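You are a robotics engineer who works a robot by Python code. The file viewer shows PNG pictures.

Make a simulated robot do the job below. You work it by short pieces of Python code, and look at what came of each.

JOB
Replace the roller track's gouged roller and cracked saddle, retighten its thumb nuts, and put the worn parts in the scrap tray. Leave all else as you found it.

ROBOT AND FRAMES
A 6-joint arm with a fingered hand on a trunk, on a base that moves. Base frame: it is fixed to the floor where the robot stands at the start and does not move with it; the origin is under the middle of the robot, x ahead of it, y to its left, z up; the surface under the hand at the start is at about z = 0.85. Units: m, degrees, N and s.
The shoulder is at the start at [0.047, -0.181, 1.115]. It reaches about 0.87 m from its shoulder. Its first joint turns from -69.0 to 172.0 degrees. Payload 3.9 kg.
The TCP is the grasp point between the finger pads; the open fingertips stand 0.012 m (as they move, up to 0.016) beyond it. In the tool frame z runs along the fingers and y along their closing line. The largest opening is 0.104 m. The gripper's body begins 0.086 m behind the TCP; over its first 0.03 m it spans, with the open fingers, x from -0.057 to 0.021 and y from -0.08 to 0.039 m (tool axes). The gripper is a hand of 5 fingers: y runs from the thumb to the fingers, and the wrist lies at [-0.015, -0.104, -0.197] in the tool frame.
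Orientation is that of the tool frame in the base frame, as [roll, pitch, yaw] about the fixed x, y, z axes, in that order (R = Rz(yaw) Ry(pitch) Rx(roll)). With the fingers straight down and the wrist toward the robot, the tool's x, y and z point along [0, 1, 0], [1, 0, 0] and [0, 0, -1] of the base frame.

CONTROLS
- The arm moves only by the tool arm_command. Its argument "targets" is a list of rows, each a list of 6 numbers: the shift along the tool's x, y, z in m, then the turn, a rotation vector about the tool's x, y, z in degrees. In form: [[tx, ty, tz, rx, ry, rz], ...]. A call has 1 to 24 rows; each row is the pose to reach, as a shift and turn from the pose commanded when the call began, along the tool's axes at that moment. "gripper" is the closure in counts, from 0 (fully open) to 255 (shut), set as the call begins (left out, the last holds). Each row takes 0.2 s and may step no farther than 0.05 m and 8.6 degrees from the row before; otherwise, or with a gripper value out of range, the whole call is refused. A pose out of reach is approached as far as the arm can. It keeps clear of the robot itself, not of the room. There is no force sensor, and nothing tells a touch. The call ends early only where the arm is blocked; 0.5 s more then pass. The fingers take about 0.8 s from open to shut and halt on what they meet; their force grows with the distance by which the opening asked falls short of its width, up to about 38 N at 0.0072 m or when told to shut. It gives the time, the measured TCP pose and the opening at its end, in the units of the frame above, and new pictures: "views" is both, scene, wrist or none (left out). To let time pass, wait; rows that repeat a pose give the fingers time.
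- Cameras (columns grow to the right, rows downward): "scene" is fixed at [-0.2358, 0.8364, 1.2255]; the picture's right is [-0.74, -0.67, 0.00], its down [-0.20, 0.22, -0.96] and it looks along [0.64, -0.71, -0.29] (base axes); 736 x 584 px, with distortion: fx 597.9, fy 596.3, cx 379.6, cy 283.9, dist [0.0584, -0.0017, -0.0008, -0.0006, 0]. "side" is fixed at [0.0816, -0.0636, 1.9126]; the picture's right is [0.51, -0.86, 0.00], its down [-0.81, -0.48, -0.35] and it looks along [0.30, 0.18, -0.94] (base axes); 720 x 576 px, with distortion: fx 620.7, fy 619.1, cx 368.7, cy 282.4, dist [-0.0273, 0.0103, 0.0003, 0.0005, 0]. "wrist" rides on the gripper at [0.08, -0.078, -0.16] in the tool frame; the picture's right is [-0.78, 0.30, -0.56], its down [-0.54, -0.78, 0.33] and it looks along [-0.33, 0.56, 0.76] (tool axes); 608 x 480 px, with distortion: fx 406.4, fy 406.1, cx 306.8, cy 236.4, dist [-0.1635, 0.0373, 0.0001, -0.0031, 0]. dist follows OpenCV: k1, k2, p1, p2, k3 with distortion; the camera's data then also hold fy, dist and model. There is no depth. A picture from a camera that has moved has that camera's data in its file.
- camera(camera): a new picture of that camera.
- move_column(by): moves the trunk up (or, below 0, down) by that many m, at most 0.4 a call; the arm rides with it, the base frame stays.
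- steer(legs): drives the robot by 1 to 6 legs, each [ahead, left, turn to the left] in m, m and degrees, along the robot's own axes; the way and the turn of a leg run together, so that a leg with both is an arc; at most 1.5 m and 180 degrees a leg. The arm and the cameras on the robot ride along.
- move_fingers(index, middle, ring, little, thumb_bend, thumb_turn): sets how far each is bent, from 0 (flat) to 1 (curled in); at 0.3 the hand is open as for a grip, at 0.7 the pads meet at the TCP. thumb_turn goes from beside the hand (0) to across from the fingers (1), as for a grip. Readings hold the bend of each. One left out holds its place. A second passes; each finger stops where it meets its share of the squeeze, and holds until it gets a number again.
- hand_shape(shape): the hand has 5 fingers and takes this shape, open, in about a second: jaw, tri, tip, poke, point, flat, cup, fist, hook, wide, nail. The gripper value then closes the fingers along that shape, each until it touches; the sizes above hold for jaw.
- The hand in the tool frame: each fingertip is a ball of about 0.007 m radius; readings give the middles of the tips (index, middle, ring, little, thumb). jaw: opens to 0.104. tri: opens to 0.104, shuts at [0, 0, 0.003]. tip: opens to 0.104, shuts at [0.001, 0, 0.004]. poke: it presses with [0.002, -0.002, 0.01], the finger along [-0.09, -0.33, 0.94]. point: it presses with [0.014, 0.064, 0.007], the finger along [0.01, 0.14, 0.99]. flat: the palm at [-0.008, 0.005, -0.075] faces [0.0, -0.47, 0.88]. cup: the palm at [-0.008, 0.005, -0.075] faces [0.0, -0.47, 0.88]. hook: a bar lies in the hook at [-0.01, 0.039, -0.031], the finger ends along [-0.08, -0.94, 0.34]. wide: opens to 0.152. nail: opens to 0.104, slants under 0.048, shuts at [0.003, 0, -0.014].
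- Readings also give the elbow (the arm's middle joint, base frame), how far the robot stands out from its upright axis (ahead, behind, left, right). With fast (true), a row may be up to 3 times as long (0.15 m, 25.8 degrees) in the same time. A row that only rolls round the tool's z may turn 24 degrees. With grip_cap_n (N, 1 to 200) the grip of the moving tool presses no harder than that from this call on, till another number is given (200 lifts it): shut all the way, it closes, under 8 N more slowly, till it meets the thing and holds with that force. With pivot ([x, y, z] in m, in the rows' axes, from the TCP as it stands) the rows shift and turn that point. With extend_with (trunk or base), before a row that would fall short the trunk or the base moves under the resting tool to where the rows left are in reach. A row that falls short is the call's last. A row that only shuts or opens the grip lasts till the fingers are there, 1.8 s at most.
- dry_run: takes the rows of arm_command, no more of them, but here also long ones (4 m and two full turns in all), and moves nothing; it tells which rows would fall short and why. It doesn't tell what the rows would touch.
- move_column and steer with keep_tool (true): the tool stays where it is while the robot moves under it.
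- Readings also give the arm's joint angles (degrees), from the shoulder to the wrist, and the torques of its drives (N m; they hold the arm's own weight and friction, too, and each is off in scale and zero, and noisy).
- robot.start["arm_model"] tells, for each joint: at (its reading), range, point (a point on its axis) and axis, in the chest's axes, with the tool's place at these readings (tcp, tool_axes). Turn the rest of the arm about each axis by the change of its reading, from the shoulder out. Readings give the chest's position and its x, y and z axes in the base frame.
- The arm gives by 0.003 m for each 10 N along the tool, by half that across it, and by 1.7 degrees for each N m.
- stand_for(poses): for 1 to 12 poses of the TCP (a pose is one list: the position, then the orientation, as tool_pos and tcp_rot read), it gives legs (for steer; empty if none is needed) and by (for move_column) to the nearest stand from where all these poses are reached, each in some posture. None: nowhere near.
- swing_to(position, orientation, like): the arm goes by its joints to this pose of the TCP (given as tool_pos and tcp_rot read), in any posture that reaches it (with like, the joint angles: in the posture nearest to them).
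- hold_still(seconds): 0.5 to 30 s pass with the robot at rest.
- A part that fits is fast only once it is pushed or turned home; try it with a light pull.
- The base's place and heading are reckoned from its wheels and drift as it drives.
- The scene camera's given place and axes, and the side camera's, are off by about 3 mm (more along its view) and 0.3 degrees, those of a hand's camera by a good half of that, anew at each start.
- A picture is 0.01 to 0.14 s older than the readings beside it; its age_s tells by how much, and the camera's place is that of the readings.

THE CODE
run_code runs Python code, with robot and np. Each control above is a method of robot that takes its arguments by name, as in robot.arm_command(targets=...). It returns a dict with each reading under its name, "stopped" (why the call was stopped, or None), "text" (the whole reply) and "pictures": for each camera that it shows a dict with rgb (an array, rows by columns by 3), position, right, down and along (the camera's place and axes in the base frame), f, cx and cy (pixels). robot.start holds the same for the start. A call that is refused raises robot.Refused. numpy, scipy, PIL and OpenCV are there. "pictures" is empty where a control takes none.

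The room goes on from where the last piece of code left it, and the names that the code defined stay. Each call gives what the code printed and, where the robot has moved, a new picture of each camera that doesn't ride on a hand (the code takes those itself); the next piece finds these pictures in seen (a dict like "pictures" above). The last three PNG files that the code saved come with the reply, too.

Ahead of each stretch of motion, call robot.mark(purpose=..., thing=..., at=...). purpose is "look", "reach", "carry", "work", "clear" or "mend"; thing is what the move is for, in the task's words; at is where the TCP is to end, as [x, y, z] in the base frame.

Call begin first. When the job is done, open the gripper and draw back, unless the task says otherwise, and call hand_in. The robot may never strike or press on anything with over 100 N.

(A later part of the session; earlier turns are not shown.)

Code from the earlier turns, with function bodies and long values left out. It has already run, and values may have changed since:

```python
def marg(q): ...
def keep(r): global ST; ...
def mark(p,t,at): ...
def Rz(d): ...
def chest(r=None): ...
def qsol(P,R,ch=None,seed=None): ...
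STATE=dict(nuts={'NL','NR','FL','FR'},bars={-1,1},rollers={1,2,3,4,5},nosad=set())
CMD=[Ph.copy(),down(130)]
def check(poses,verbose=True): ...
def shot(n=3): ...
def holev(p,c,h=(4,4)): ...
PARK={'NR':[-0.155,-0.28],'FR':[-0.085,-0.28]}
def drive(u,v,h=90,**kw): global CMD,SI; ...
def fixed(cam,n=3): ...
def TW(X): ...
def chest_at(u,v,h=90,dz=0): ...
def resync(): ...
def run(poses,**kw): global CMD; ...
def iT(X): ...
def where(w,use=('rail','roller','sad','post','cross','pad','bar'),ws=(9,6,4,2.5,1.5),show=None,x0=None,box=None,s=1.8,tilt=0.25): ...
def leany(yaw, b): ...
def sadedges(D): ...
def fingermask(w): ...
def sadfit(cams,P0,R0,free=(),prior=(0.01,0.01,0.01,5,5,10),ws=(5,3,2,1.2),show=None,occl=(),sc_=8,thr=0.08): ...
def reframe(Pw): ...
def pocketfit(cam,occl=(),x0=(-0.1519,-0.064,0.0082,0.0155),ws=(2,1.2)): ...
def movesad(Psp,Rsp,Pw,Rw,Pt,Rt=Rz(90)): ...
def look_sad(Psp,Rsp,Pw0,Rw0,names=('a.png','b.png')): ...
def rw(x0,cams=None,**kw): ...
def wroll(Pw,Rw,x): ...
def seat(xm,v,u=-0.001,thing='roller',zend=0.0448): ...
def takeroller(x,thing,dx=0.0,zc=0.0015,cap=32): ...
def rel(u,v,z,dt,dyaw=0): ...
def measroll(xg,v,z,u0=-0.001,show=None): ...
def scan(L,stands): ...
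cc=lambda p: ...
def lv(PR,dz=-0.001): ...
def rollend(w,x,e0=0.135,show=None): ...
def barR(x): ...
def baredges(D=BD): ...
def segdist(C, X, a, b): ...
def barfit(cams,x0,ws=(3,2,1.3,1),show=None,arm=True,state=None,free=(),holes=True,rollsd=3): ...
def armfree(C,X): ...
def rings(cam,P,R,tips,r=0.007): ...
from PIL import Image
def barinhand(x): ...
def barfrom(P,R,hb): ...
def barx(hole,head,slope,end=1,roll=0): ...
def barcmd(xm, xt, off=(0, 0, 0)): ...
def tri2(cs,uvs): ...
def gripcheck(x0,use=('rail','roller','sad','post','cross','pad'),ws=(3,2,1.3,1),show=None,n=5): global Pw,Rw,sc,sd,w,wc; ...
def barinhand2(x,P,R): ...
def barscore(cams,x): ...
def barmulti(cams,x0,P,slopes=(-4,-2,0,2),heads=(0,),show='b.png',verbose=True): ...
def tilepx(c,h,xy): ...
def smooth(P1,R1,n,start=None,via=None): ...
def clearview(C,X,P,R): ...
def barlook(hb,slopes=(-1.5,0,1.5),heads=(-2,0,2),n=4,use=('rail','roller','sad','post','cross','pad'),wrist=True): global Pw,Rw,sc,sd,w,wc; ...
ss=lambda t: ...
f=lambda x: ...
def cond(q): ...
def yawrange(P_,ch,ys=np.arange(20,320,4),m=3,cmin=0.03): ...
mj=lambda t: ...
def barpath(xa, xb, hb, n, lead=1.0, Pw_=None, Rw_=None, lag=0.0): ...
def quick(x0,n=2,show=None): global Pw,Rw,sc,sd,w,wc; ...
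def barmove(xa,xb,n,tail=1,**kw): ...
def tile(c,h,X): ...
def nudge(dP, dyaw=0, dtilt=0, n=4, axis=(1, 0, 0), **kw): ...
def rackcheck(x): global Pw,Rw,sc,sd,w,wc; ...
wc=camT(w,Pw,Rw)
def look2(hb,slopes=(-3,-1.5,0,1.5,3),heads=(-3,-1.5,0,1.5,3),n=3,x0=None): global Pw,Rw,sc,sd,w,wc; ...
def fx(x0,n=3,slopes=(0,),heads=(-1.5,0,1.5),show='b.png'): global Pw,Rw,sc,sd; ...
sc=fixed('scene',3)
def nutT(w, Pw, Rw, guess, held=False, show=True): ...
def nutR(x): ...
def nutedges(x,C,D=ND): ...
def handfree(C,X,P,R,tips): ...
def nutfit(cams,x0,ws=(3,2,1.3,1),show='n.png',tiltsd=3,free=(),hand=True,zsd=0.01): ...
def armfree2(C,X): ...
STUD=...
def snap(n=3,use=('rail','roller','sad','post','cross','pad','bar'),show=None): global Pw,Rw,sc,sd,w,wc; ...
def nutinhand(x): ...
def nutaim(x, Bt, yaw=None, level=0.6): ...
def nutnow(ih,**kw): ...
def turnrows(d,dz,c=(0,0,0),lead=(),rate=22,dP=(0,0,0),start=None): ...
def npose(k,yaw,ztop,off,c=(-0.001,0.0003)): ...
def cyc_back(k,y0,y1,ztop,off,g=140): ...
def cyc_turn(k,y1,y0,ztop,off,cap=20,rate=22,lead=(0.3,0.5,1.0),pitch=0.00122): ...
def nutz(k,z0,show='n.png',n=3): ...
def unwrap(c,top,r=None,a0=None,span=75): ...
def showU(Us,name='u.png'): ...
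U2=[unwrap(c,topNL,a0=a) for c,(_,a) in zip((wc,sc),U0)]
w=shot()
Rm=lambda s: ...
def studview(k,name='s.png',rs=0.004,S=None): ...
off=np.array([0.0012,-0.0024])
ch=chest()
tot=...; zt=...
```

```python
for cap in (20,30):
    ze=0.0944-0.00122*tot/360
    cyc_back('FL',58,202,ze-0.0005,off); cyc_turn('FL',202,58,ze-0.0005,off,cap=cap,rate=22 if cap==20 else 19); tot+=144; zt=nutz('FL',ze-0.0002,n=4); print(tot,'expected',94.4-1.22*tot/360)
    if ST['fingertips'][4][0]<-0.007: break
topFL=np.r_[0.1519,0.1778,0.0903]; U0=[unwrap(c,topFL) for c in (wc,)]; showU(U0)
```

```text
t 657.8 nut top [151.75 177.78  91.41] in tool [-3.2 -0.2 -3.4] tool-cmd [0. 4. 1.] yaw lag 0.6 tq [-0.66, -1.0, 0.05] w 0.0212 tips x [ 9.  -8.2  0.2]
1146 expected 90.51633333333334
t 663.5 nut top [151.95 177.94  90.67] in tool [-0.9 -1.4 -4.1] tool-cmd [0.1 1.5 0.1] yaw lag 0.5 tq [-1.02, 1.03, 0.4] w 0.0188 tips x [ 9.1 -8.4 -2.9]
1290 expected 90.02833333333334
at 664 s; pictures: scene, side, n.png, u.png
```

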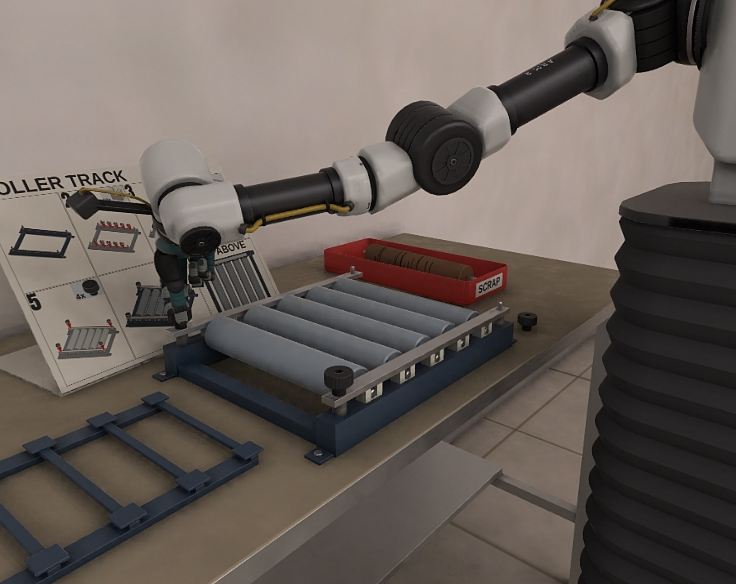

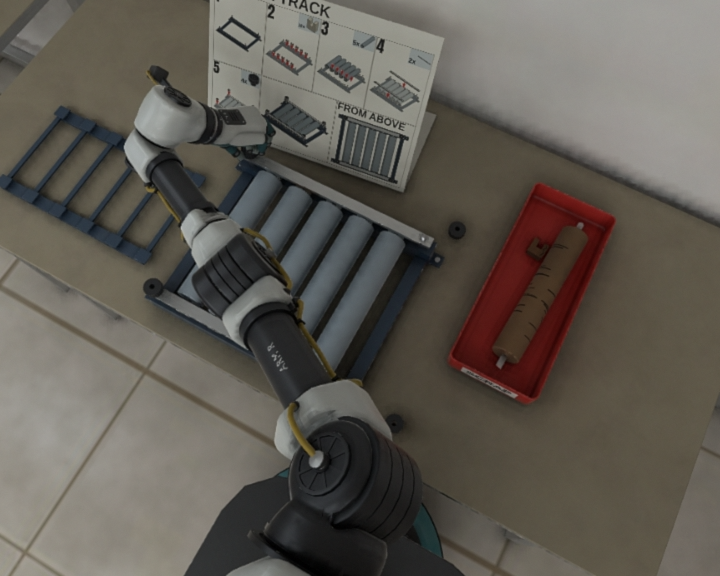

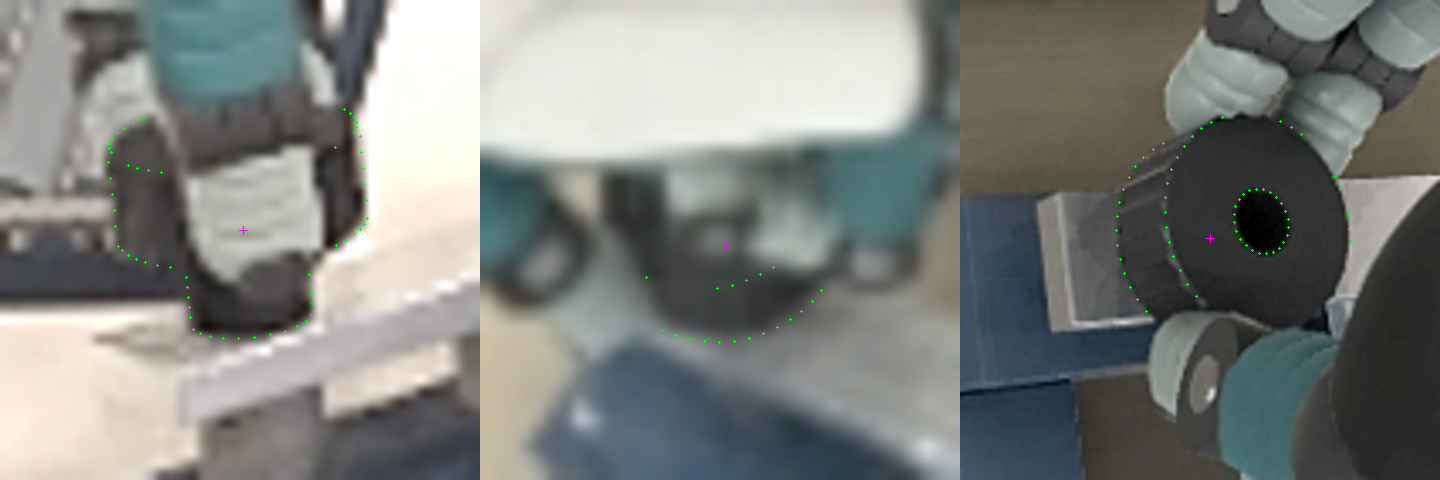

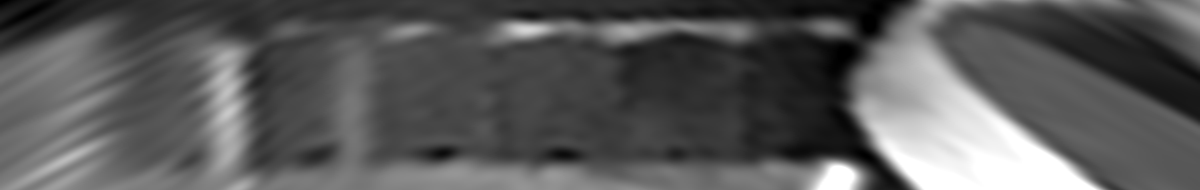

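```python
ze=0.0903
cyc_back('FL',58,202,ze-0.0005,off); cyc_turn('FL',202,70,ze-0.0005,off,cap=30,rate=17,pitch=0.0006); tot+=132; zt=nutz('FL',ze,n=4)
U0=[unwrap(c,topFL) for c in (wc,)]; showU(U0)
```

```text
t 669.2 nut top [151.95 177.94  90.36] in tool [-4.3  0.6 -4.3] tool-cmd [-0.5  5.6 -0.5] yaw lag 1.0 tq [-1.28, -1.33, 0.26] w 0.0179 tips x [ 10.1 -13.1 -11.4]
at 669 s; pictures: scene, side, n.png, u.png
```

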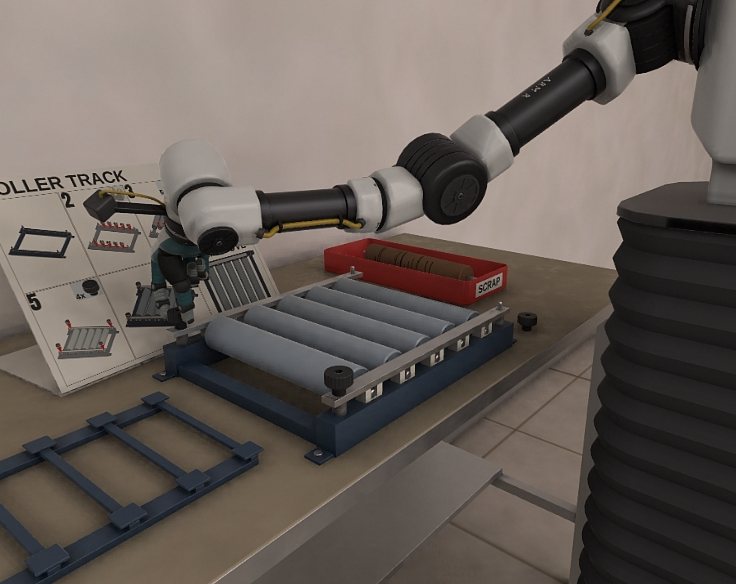

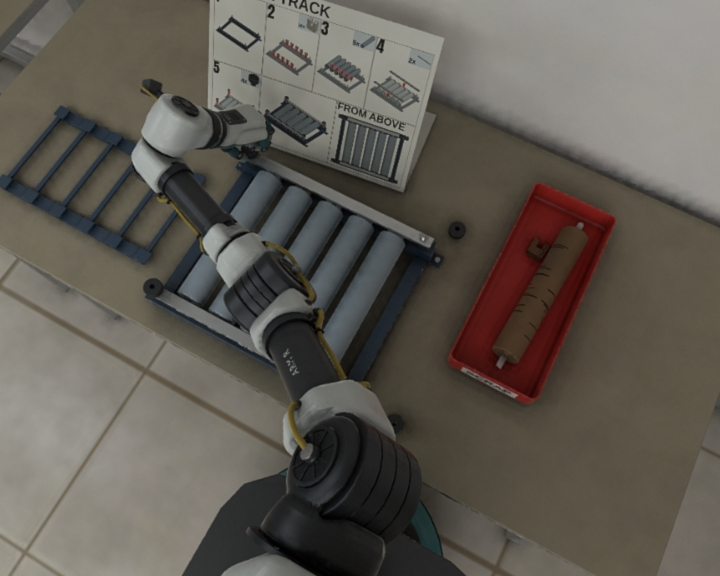

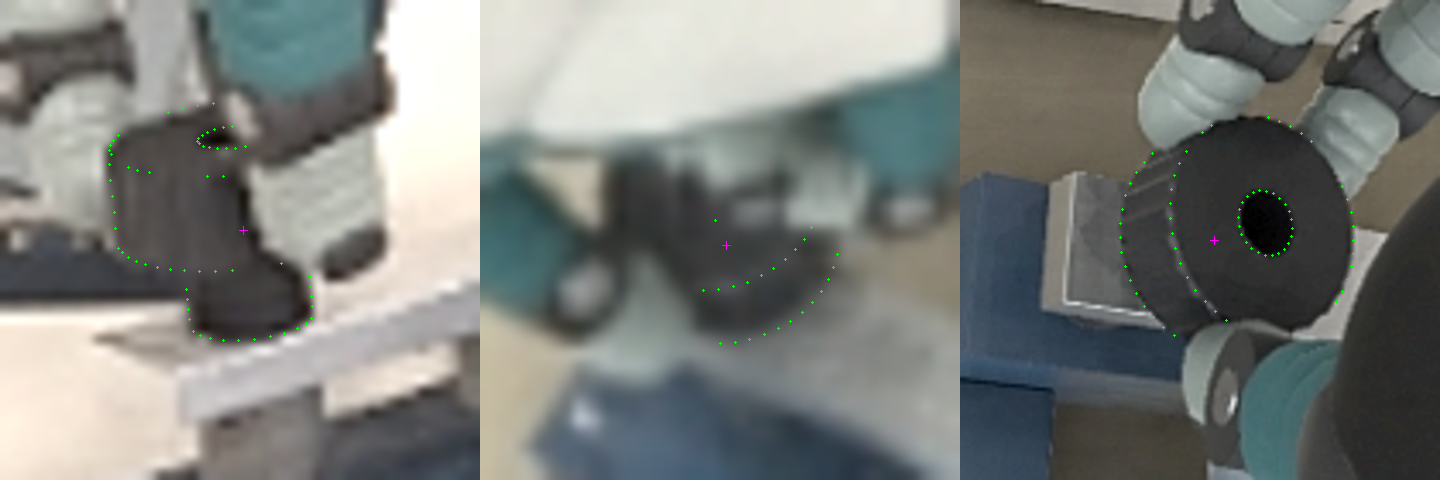

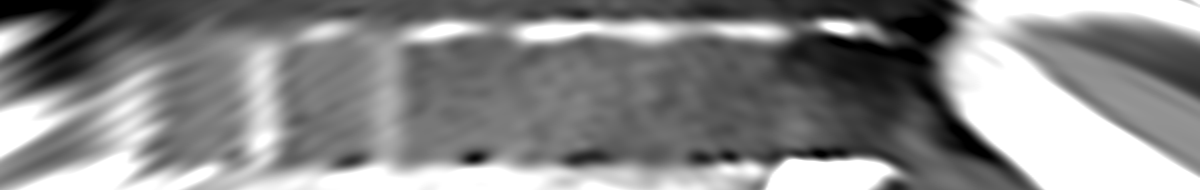

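```python
run([npose('FL',y,ze-0.0007,off) for y in (68,63,59)]); z_=nutz('FL',ze,n=6)
U1=[unwrap(wc,topFL,a0=U0[0][1])]; showU(U0+U1)
```

```text
t 670.3 nut top [152.33 177.91  90.41] in tool [ 0.2 -9.9 -4.3] tool-cmd [ 7.2 -3.9 -0.3] yaw lag 0.3 tq [0.07, -1.09, 0.02] w 0.0141 tips x [  5.  -11.8  12.9]
at 671 s; pictures: scene, side, n.png, u.png
```

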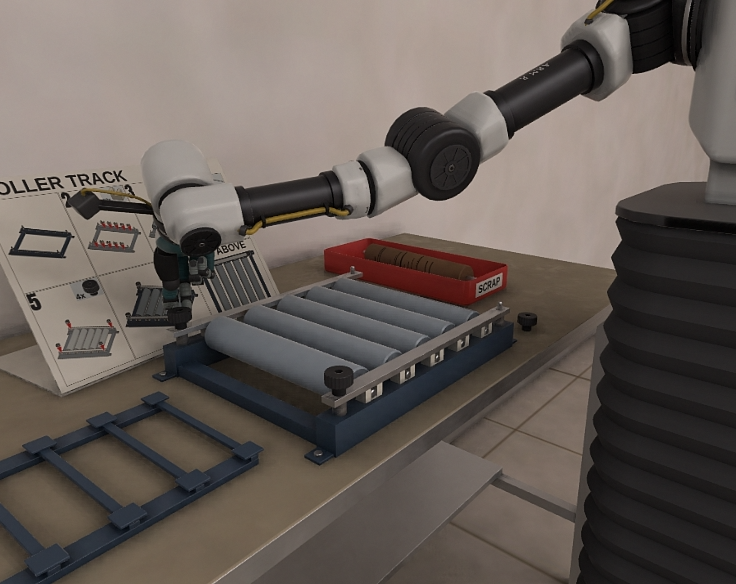

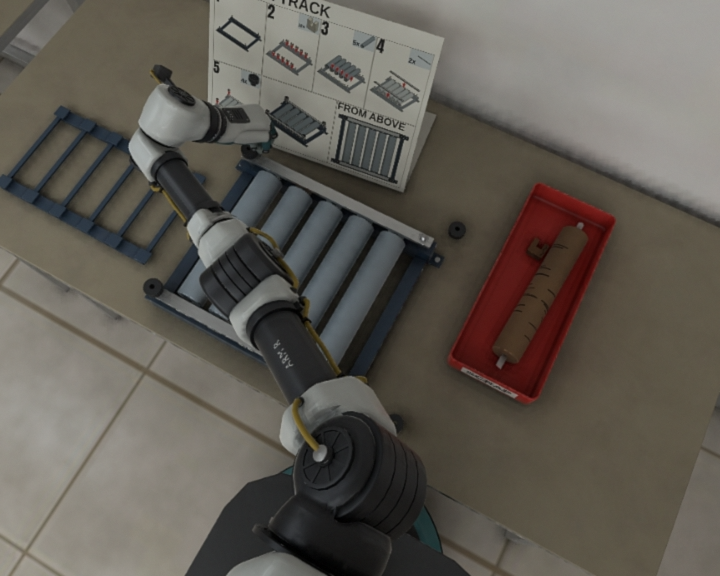

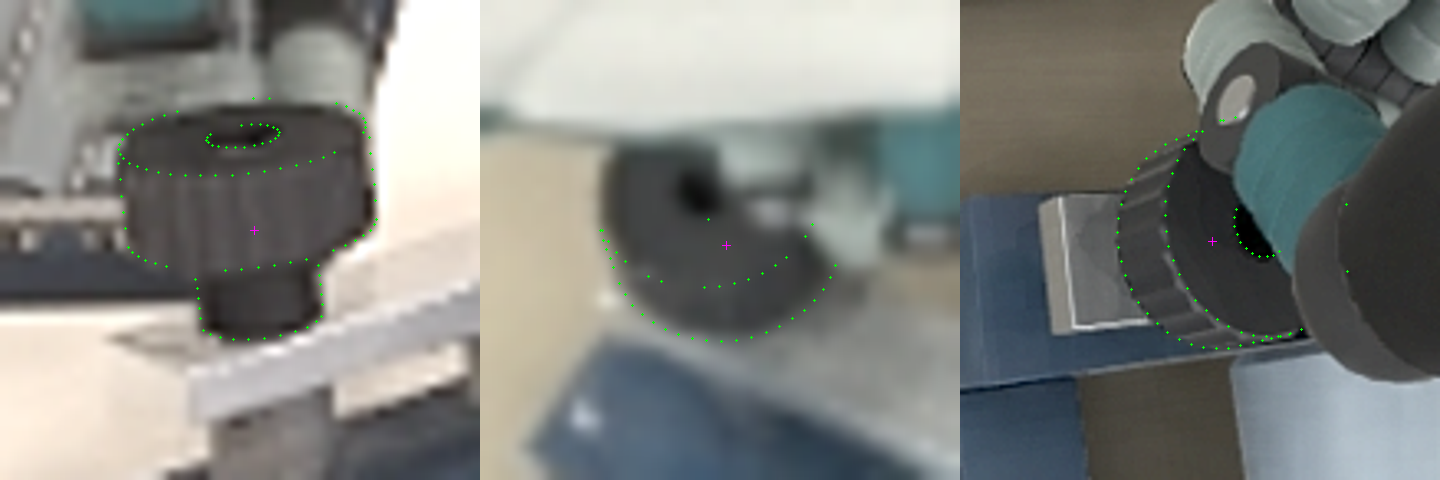

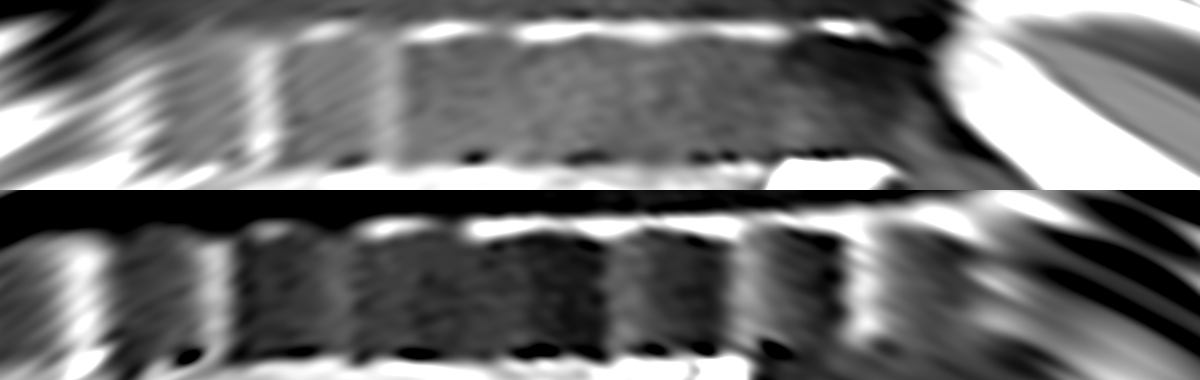

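```python
print(np.array(ST['fingertips'])*1e3, ST['joint torques']); print({k:v for k,v in ST.items() if 'bend' in k or 'finger' in k}); Image.fromarray(w['rgb'].astype(np.uint8)).save('w.png')
```

```text
[[  5.    9.4   1.9]
 [-11.8   8.3   0.6]
 [-24.6  -3.4 -66.4]
 [-36.6  -6.  -71. ]
 [ 12.9  10.3  -8.1]] [14.14, -1.3, -0.56, 7.28, 0.07, -1.09, 0.02]
{'bend': [0.71, 0.7, 1.0, 1.0, 0.76, 0.96], 'fingertips': [[0.005, 0.0094, 0.0019], [-0.0118, 0.0083, 0.0006], [-0.0246, -0.0034, -0.0664], [-0.0366, -0.006, -0.071], [0.0129, 0.0103, -0.0081]]}
at 671 s; pictures: w.png
```

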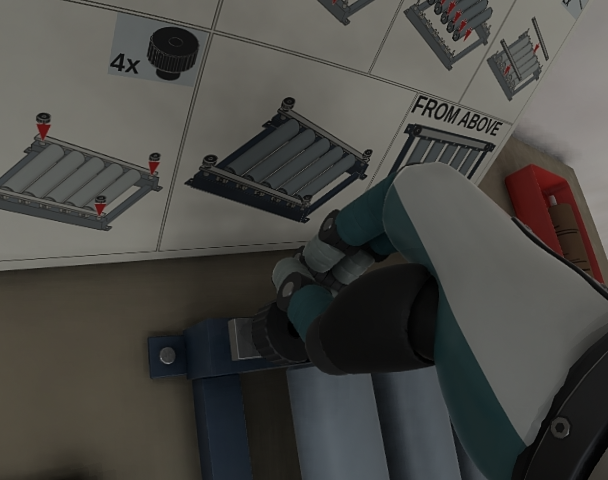

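```python
mark('mend','far left thumb nut',npose('FL',125,ze-0.002,off)[0])
ps=[npose('FL',y,ze+dz,off) for y,dz in ((59.5,0.006),(61,0.014),(68,0.015),(84,0.015),(102,0.011),(117,0.003),(124,-0.0015),(125,-0.002))]
print(check(ps)); run(ps,gripper=140); z_=nutz('FL',ze,n=6); print(np.array(ST['fingertips'])*1e3)
U2=[unwrap(sc,topFL)]; U2w=unwrap(wc,topFL); showU(U2+[U2w])
```

```text
rows 8 min margin 21.9 at 1 max dq 14.0 lowest elbow [-0.0579 -0.1678  1.0876]
21.861165051894602
Traceback (most recent call last):
  File "code266", line 3, in <module>
    print(check(ps)); run(ps,gripper=140); z_=nutz('FL',ze,n=6); print(np.array(ST['fingertips'])*1e3)
                      ~~~^^^^^^^^^^^^^^^^
  File "code83", line 6, in run
    ch=poses[i:i+24]; r=keep(robot.arm_command(targets=rows_from(ch,*CMD),**kw)); CMD=[ch[-1][0].copy(),ch[-1][1].copy()]
                             ~~~~~~~~~~~~~~~~~^^^^^^^^^^^^^^^^^^^^^^^^^^^^^^^^^
Refused: row 5 steps farther than a row can; nothing moved
at 671 s; pictures: scene, side
```

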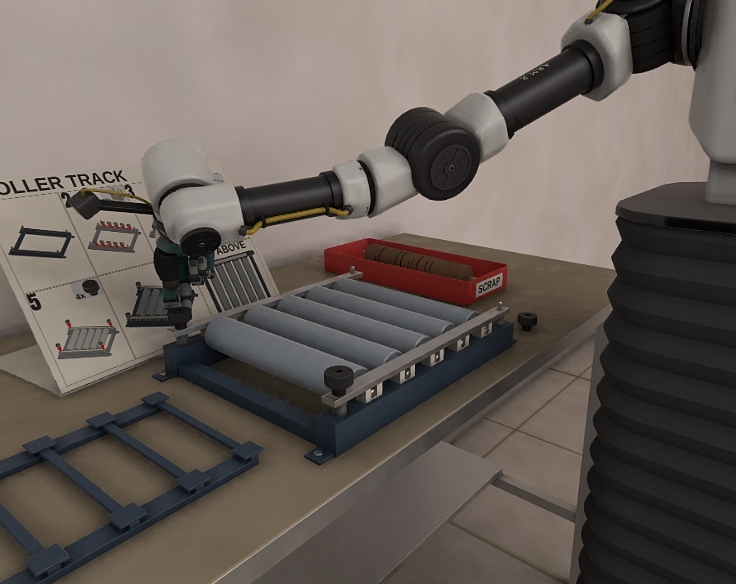

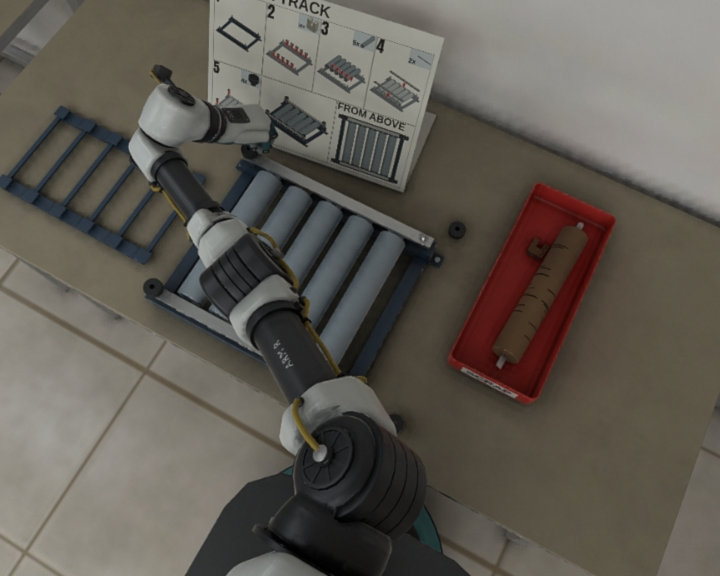

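```python
ps=[npose('FL',y,ze+dz,off) for y,dz in ((60,0.006),(64,0.014),(72,0.015),(80,0.015),(88,0.013),(96,0.009),(104,0.004),(111,-0.0005),(115,-0.002))]
print(check(ps)); run(ps,gripper=140); z_=nutz('FL',ze,n=6); print(np.array(ST['fingertips'])*1e3)
U2=[unwrap(sc,topFL),unwrap(wc,topFL)]; showU(U2)
```

```text
rows 9 min margin 21.9 at 1 max dq 8.0 lowest elbow [-0.0671 -0.1565  1.0852]
21.91704756221344
t 674.0 nut top [152.91 177.01  89.87] in tool [-1.5  0.1 -4. ] tool-cmd [-0.4  2.1  0.6] yaw lag 0.4 tq [-1.05, 0.46, 0.19] w 0.0473 tips x [ 9.  -7.8  0.2]
[[  9.   30.7   4.4]
 [ -7.8  30.8   4.1]
 [-25.2  -6.7 -55.3]
 [-36.   -8.2 -61.9]
 [  0.2 -32.2   3.4]]
at 674 s; pictures: scene, side, n.png, u.png
```

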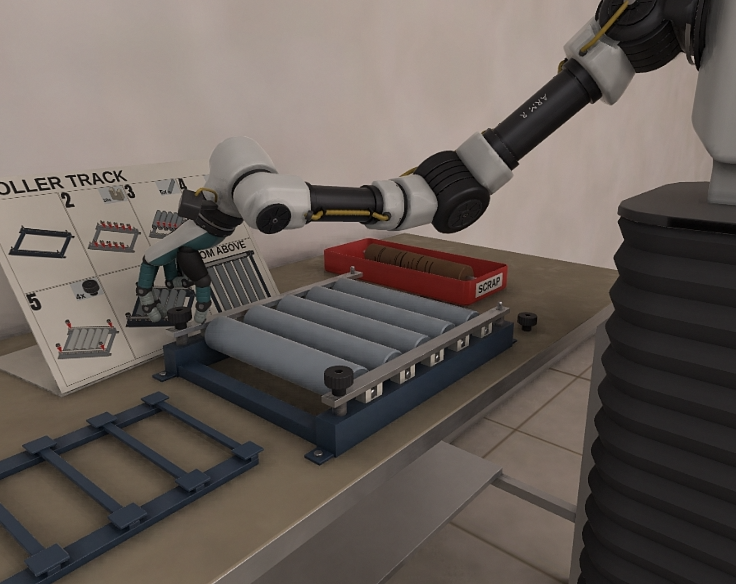

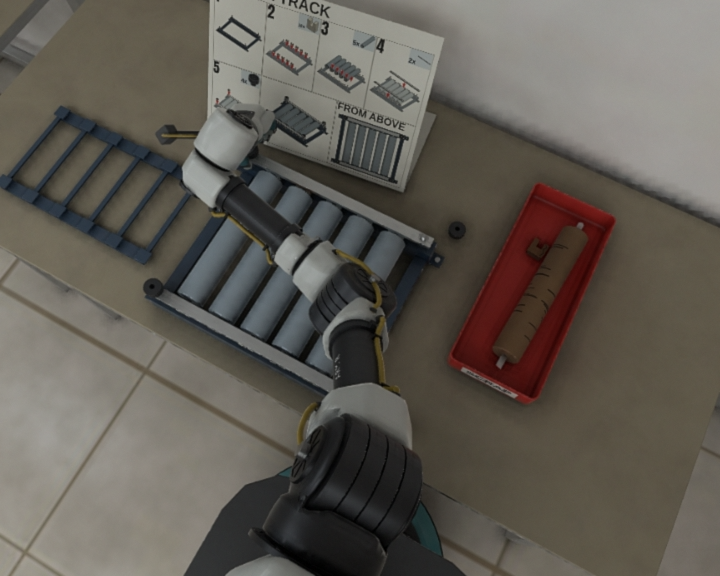

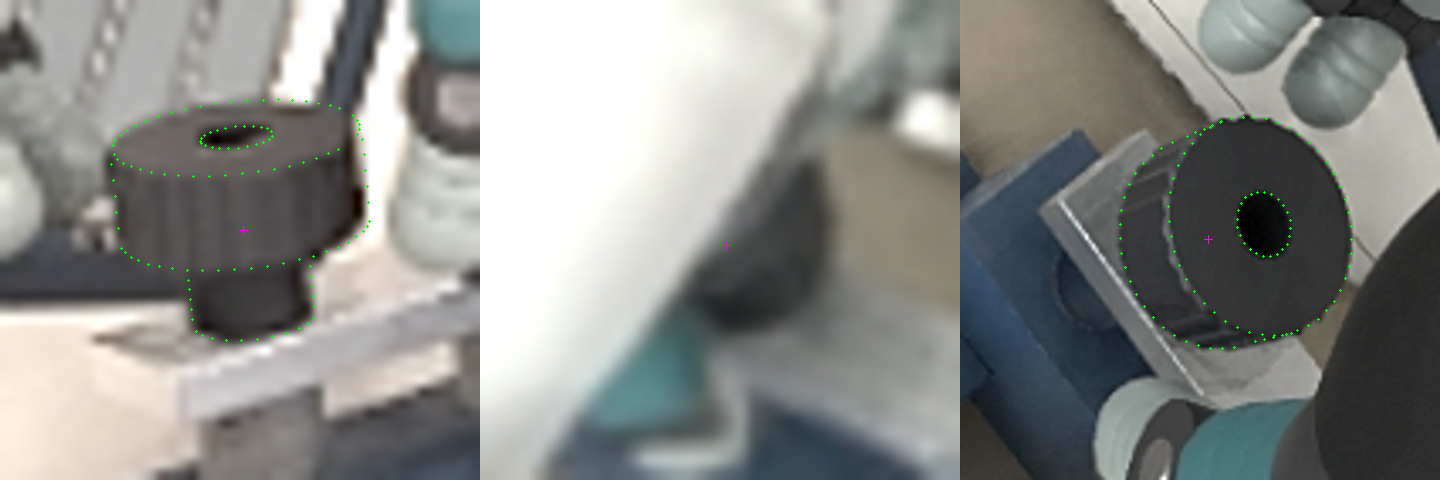

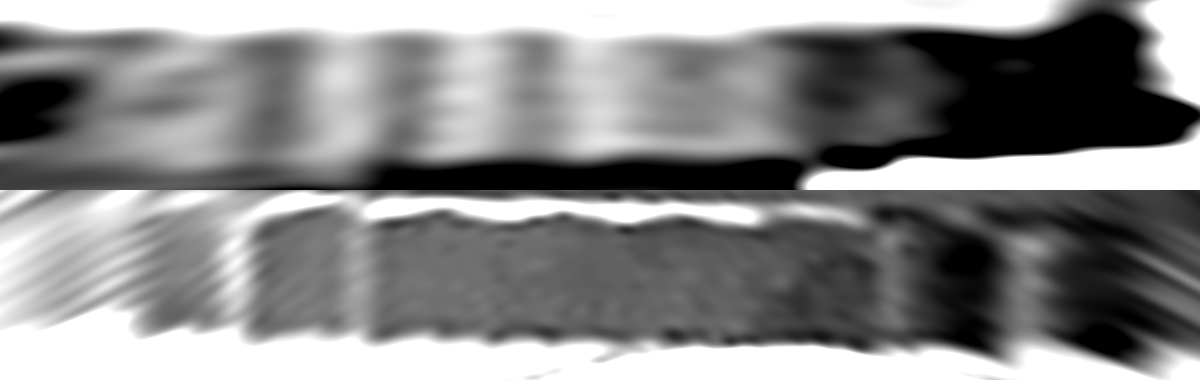

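```python
mark('work','far left thumb nut',npose('FL',85,ze-0.002,off)[0])
ps=[npose('FL',y,ze-0.002,off) for y in (114.8,114.5,114.1,113.5,108,100,92,86)]
run(ps,gripper=255,grip_cap_n=30); z_=nutz('FL',ze,n=8)
U3=[unwrap(sc,topFL),unwrap(wc,topFL)]; showU([U2[0],U3[0],U3[1]])
```

```text
t 676.1 nut top [151.75 177.87  90.48] in tool [-5.2 -0.  -6.4] tool-cmd [-1.   6.5 -1.2] yaw lag 1.2 tq [-1.38, -1.21, 0.19] w 0.0189 tips x [ 9.6 -9.1 -6.9]
at 676 s; pictures: scene, side, n.png, u.png
```

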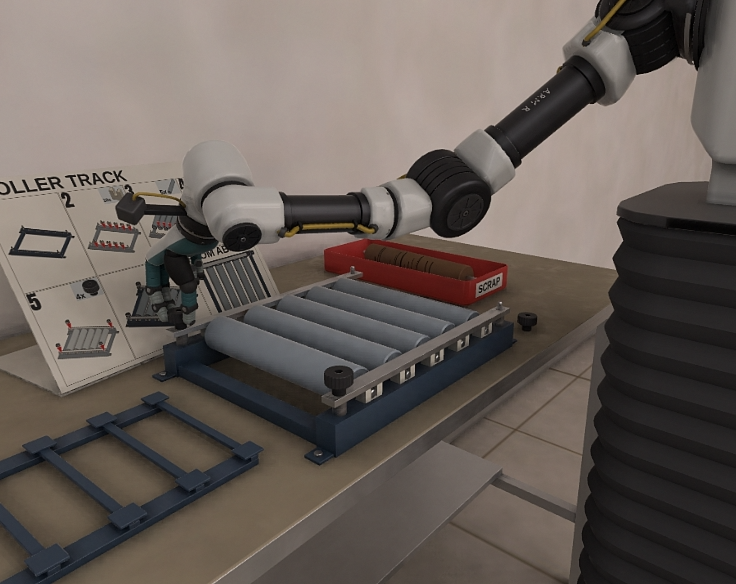

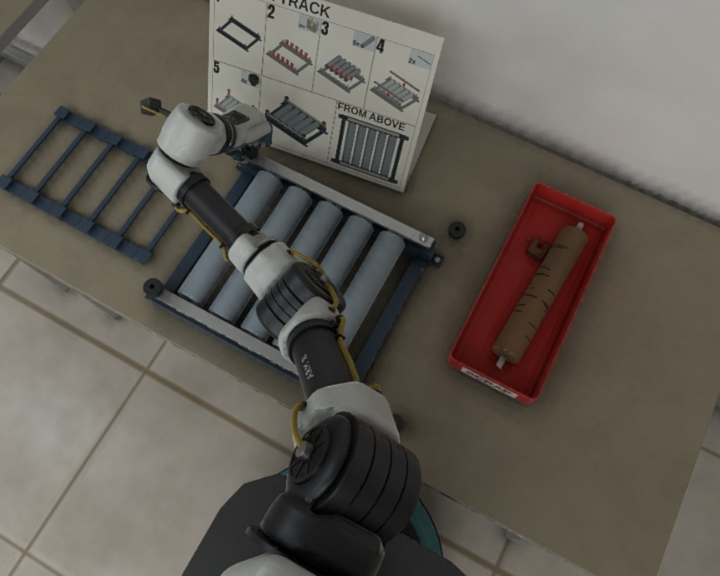

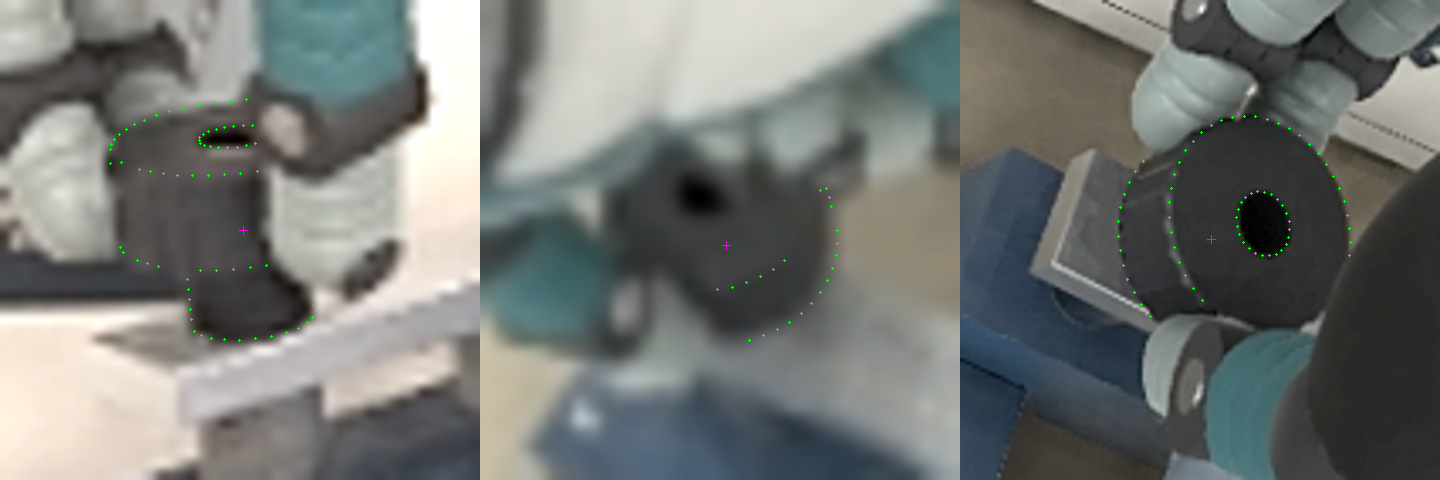

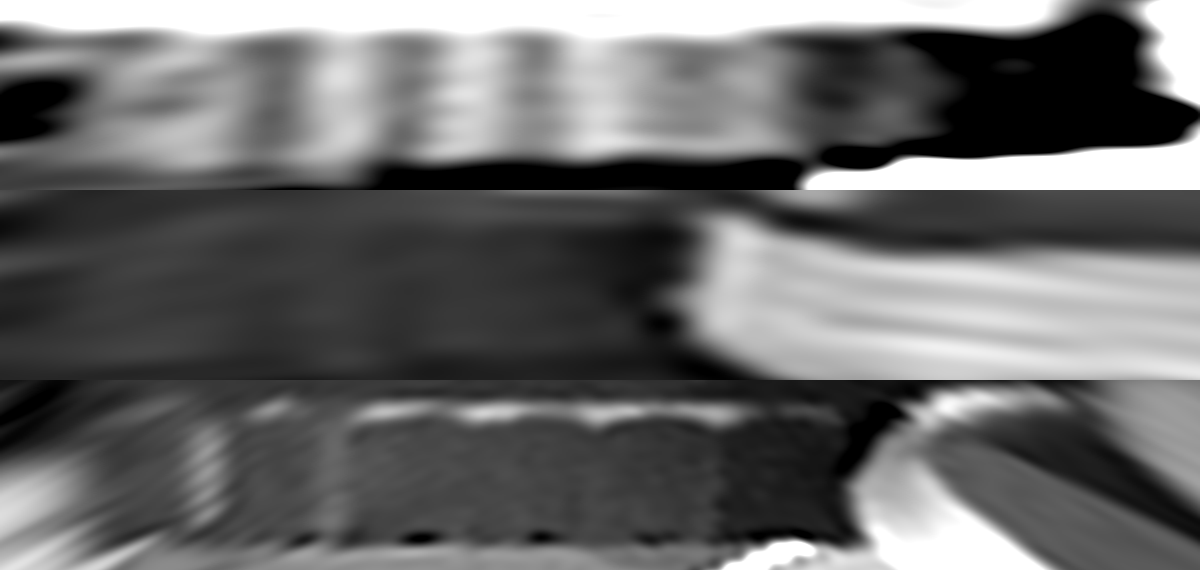

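```python
def showU(Us,name='u.png',cols=(100,480)):
    rows=[]
    for u,_ in Us:
        m=u[60:140,cols[0]:cols[1]]; lo,hi=np.percentile(m,2),np.percentile(m,99); rows.append(np.clip((u-lo)/(hi-lo)*200+20,0,255))
    a=np.vstack(rows).astype(np.uint8); Image.fromarray(a).resize((a.shape[1]*2,a.shape[0]*1),Image.BICUBIC).save(name)
run([npose('FL',y,ze-0.002,off) for y in (84,80.5,78)]); z_=nutz('FL',ze,n=8)
U4=[unwrap(sc,topFL),unwrap(wc,topFL,a0=U3[1][1])]; showU([U2[0],U3[0],U4[0],U3[1],U4[1]],cols=(90,250))
```

```text
t 677.1 nut top [151.7  178.05  90.51] in tool [-3.4 -0.2 -7. ] tool-cmd [-0.7  4.9 -1.8] yaw lag 1.7 tq [-1.16, -0.65, 0.4] w 0.0189 tips x [ 10.7 -10.2  -5.7]
at 677 s; pictures: scene, side, n.png, u.png
```

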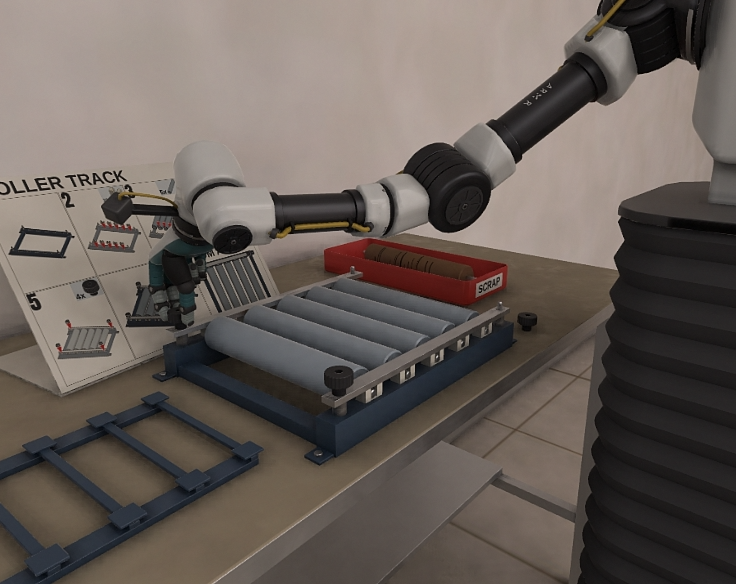

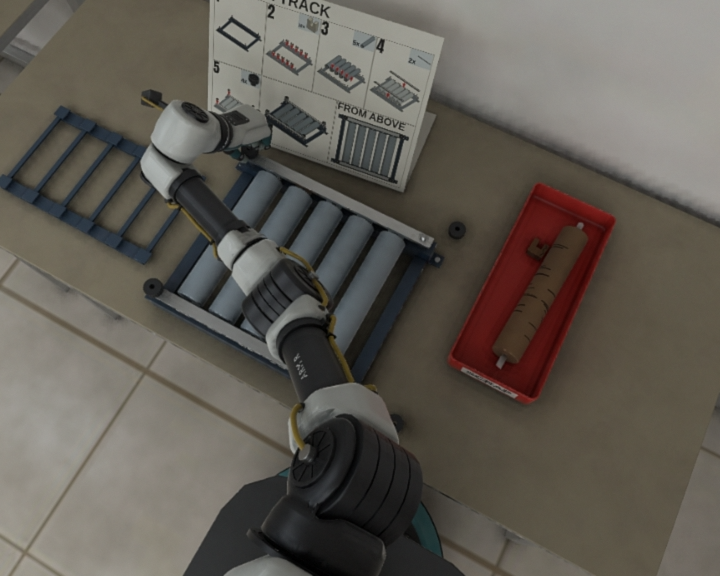

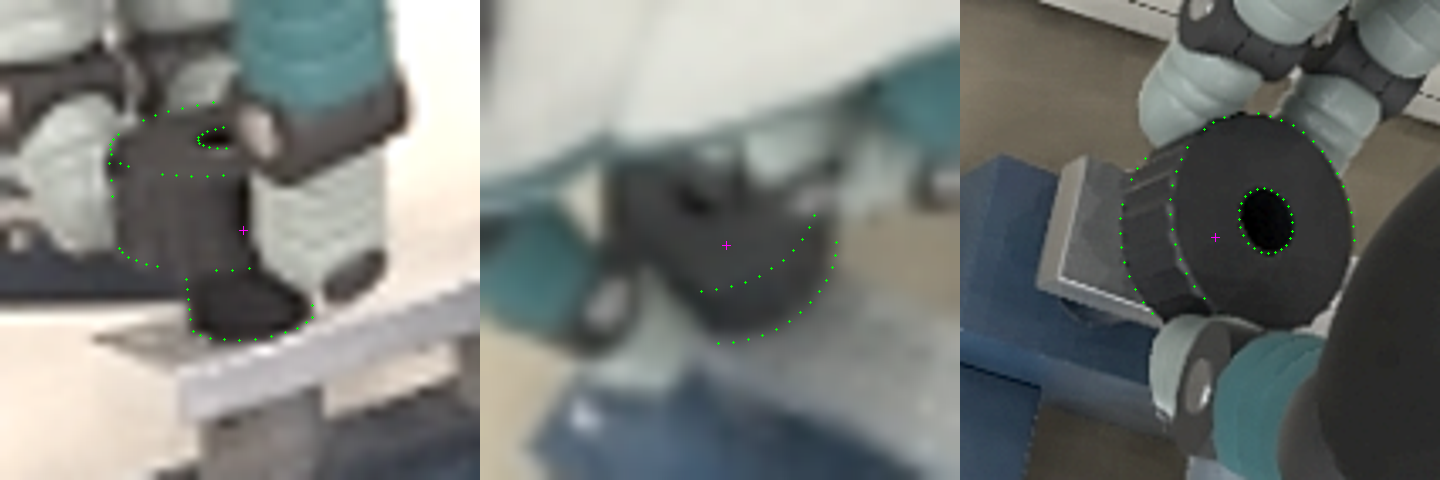

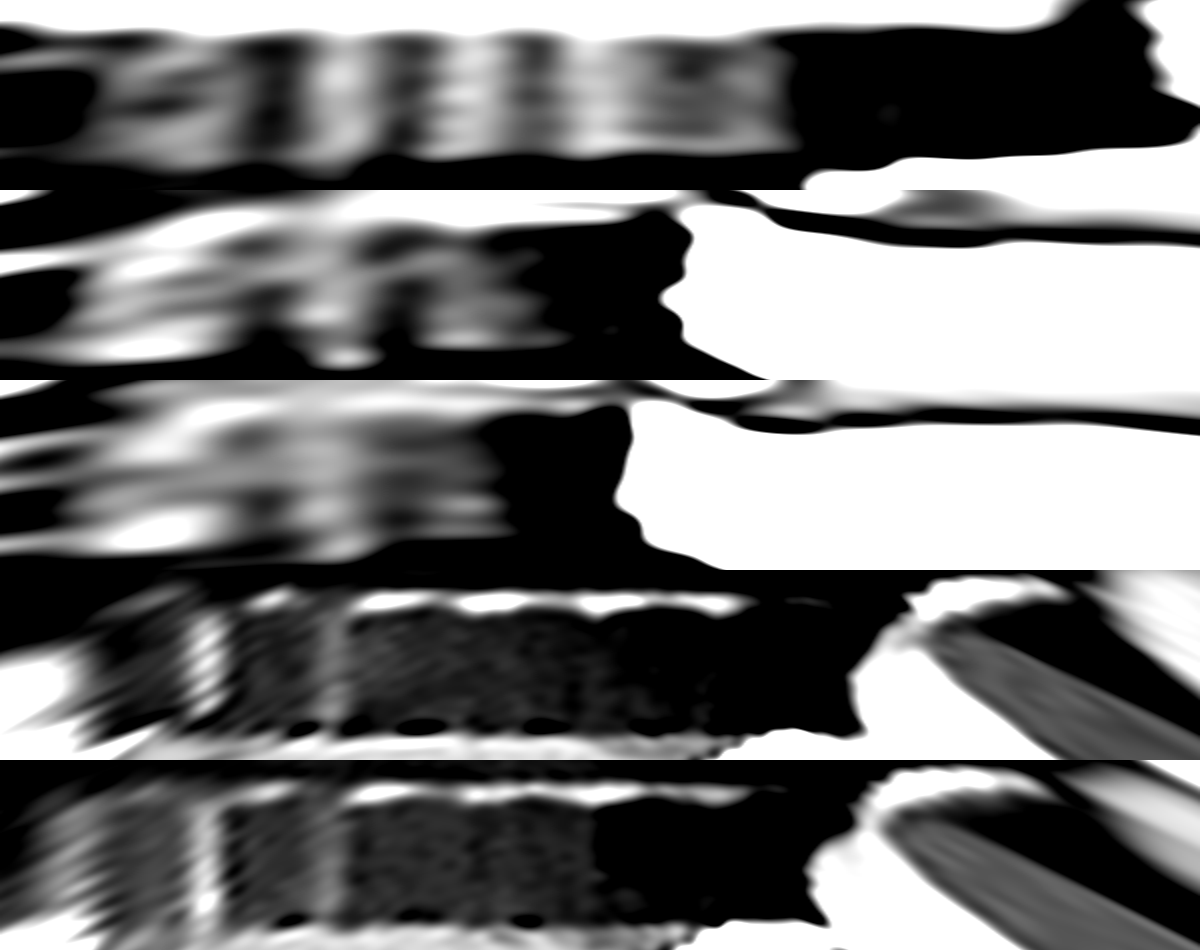

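```python
STATE['nuts']={'NL','FL'}
for u in (-0.465,-0.48):
  for dz in (-0.05,0,0.04):
    print('u',u,'dz',dz)
    for v in (-0.54,-0.57,-0.60,-0.63,-0.66):
        c_=chest_at(u,v,90,dz); r=[yawrange(np.r_[p,z],c_) for p,z in ((STUD['FR'][:2],0.088),(STUD['NR'][:2],0.088),(PARK['FR'],0.023),(PARK['NR'],0.023))]
        print('  ',v,r,[b-a for a,b in r[:2]])
print({k:v for k,v in ST.items() if 'out' in k or 'stand' in k})
```

```text
u -0.465 dz -0.05
   -0.54 [(68, 88), (104, 172), (20, 88), (84, 136)] [20, 68]
   -0.57 [(64, 108), (100, 188), (32, 108), (84, 160)] [44, 88]
   -0.6 [(28, 128), (100, 272), (44, 144), (84, 176)] [100, 172]
   -0.63 [(40, 216), (96, 268), (56, 188), (84, 196)] [176, 172]
   -0.66 [(56, 208), (92, 264), (68, 180), (84, 284)] [152, 172]
u -0.465 dz 0
   -0.54 [(48, 112), (88, 284), (32, 132), (72, 188)] [64, 196]
   -0.57 [(24, 136), (88, 280), (44, 192), (72, 296)] [112, 192]
   -0.6 [(40, 216), (84, 272), (56, 188), (72, 292)] [176, 188]
   -0.63 [(52, 208), (80, 272), (68, 180), (72, 288)] [156, 192]
   -0.66 [(68, 196), (76, 268), (84, 168), (72, 284)] [128, 192]
u -0.465 dz 0.04
   -0.54 [(24, 148), (80, 284), (44, 188), (64, 300)] [124, 204]
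   -0.57 [(36, 216), (76, 280), (56, 184), (64, 296)] [180, 204]
   -0.6 [(48, 208), (72, 276), (68, 176), (64, 292)] [160, 204]
   -0.63 [(64, 200), (68, 276), (84, 164), (64, 288)] [136, 208]
   -0.66 [(76, 188), (64, 280), (104, 152), (60, 288)] [112, 216]
u -0.48 dz -0.05
   -0.54 [(64, 88), (108, 164), (28, 92), (88, 136)] [24, 56]
   -0.57 [(56, 108), (104, 180), (36, 112), (88, 160)] [52, 76]
   -0.6 [(32, 132), (100, 272), (48, 188), (88, 168)] [100, 172]
   -0.63 [(48, 208), (96, 268), (60, 180), (88, 184)] [160, 172]
   -0.66 [(60, 200), (92, 264), (72, 172), (84, 284)] [140, 172]
u -0.48 dz 0
   -0.54 [(20, 112), (88, 196), (40, 144), (76, 176)] [92, 108]
   -0.57 [(32, 140), (88, 280), (52, 184), (76, 196)] [108, 192]
   -0.6 [(44, 208), (84, 276), (64, 180), (76, 292)] [164, 192]
   -0.63 [(56, 200), (80, 272), (76, 172), (72, 288)] [144, 192]
   -0.66 [(72, 192), (76, 268), (92, 160), (72, 284)] [120, 192]
u -0.48 dz 0.04
   -0.54 [(28, 216), (80, 284), (52, 180), (64, 304)] [188, 204]
   -0.57 [(40, 208), (76, 280), (64, 176), (64, 296)] [168, 204]
   -0.6 [(56, 200), (72, 276), (76, 168), (64, 292)] [144, 204]
   -0.63 [(68, 192), (68, 276), (92, 156), (64, 288)] [124, 208]
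   -0.66 [(84, 180), (60, 280), (120, 132), (60, 288)] [96, 220]
{"joints allow a turn about the tool's z of": [20.0, -120.0], 'stands out': [0.537, 0.298, 0.284, 0.67]}
at 677 s; pictures: none, as the robot has not moved
```

```python
P0=CMD[0].copy(); R0=CMD[1].copy(); Pu=TW([0.135,0.178,0.145]); mark('clear','far left thumb nut',Pu)
ps=[(P0+[0,0,0.0003],R0),(P0+[0,0,0.001],Rz(2)@R0),(P0+[0,0,0.009],Rz(6)@R0),(P0+[0,0,0.030],Rz(14)@R0),((P0+Pu)/2+[0,0,0.02],Rz(22)@R0),(Pu,Rz(28)@R0)]
assert check(ps)>0; run(ps,gripper=140)
print('hole FL',holev(fixed('scene',6),(178.6,309.5)))
mark('reach','far right thumb nut',TW([0.215,-0.22,0.023]))
drive(-0.472,-0.607,90); resync(); w=shot(); Pw,Rw=where(w,ws=(14,9,6,4,2.5,1.5),show='w.png')
```

```text
rows 6 min margin 26.0 at 5 max dq 8.0 lowest elbow [-0.0698 -0.1421  1.0985]
hole FL [178.6  309.52]
leg [-0.315  0.012  0.002]
{} None base [-0.4713 -0.609  90.0976] err (array([ 2.9,  6. , -2.2]), array([-0.97, -0.42,  0.8 ]))
true command - my record (mm) [ 2.8  7.1 -1.8]  reading - record [ 2.9  6.  -2.2]
tool in track mm [ 124.3 -131.9  144.1] minus command [ 1.3  5.7 -0.9] rot-cmd [-0.73 -0.81  0.95] minus reading [1.3 6.8 1.3] n 240 med 0.24
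at 682 s; pictures: scene, side, w.png
```

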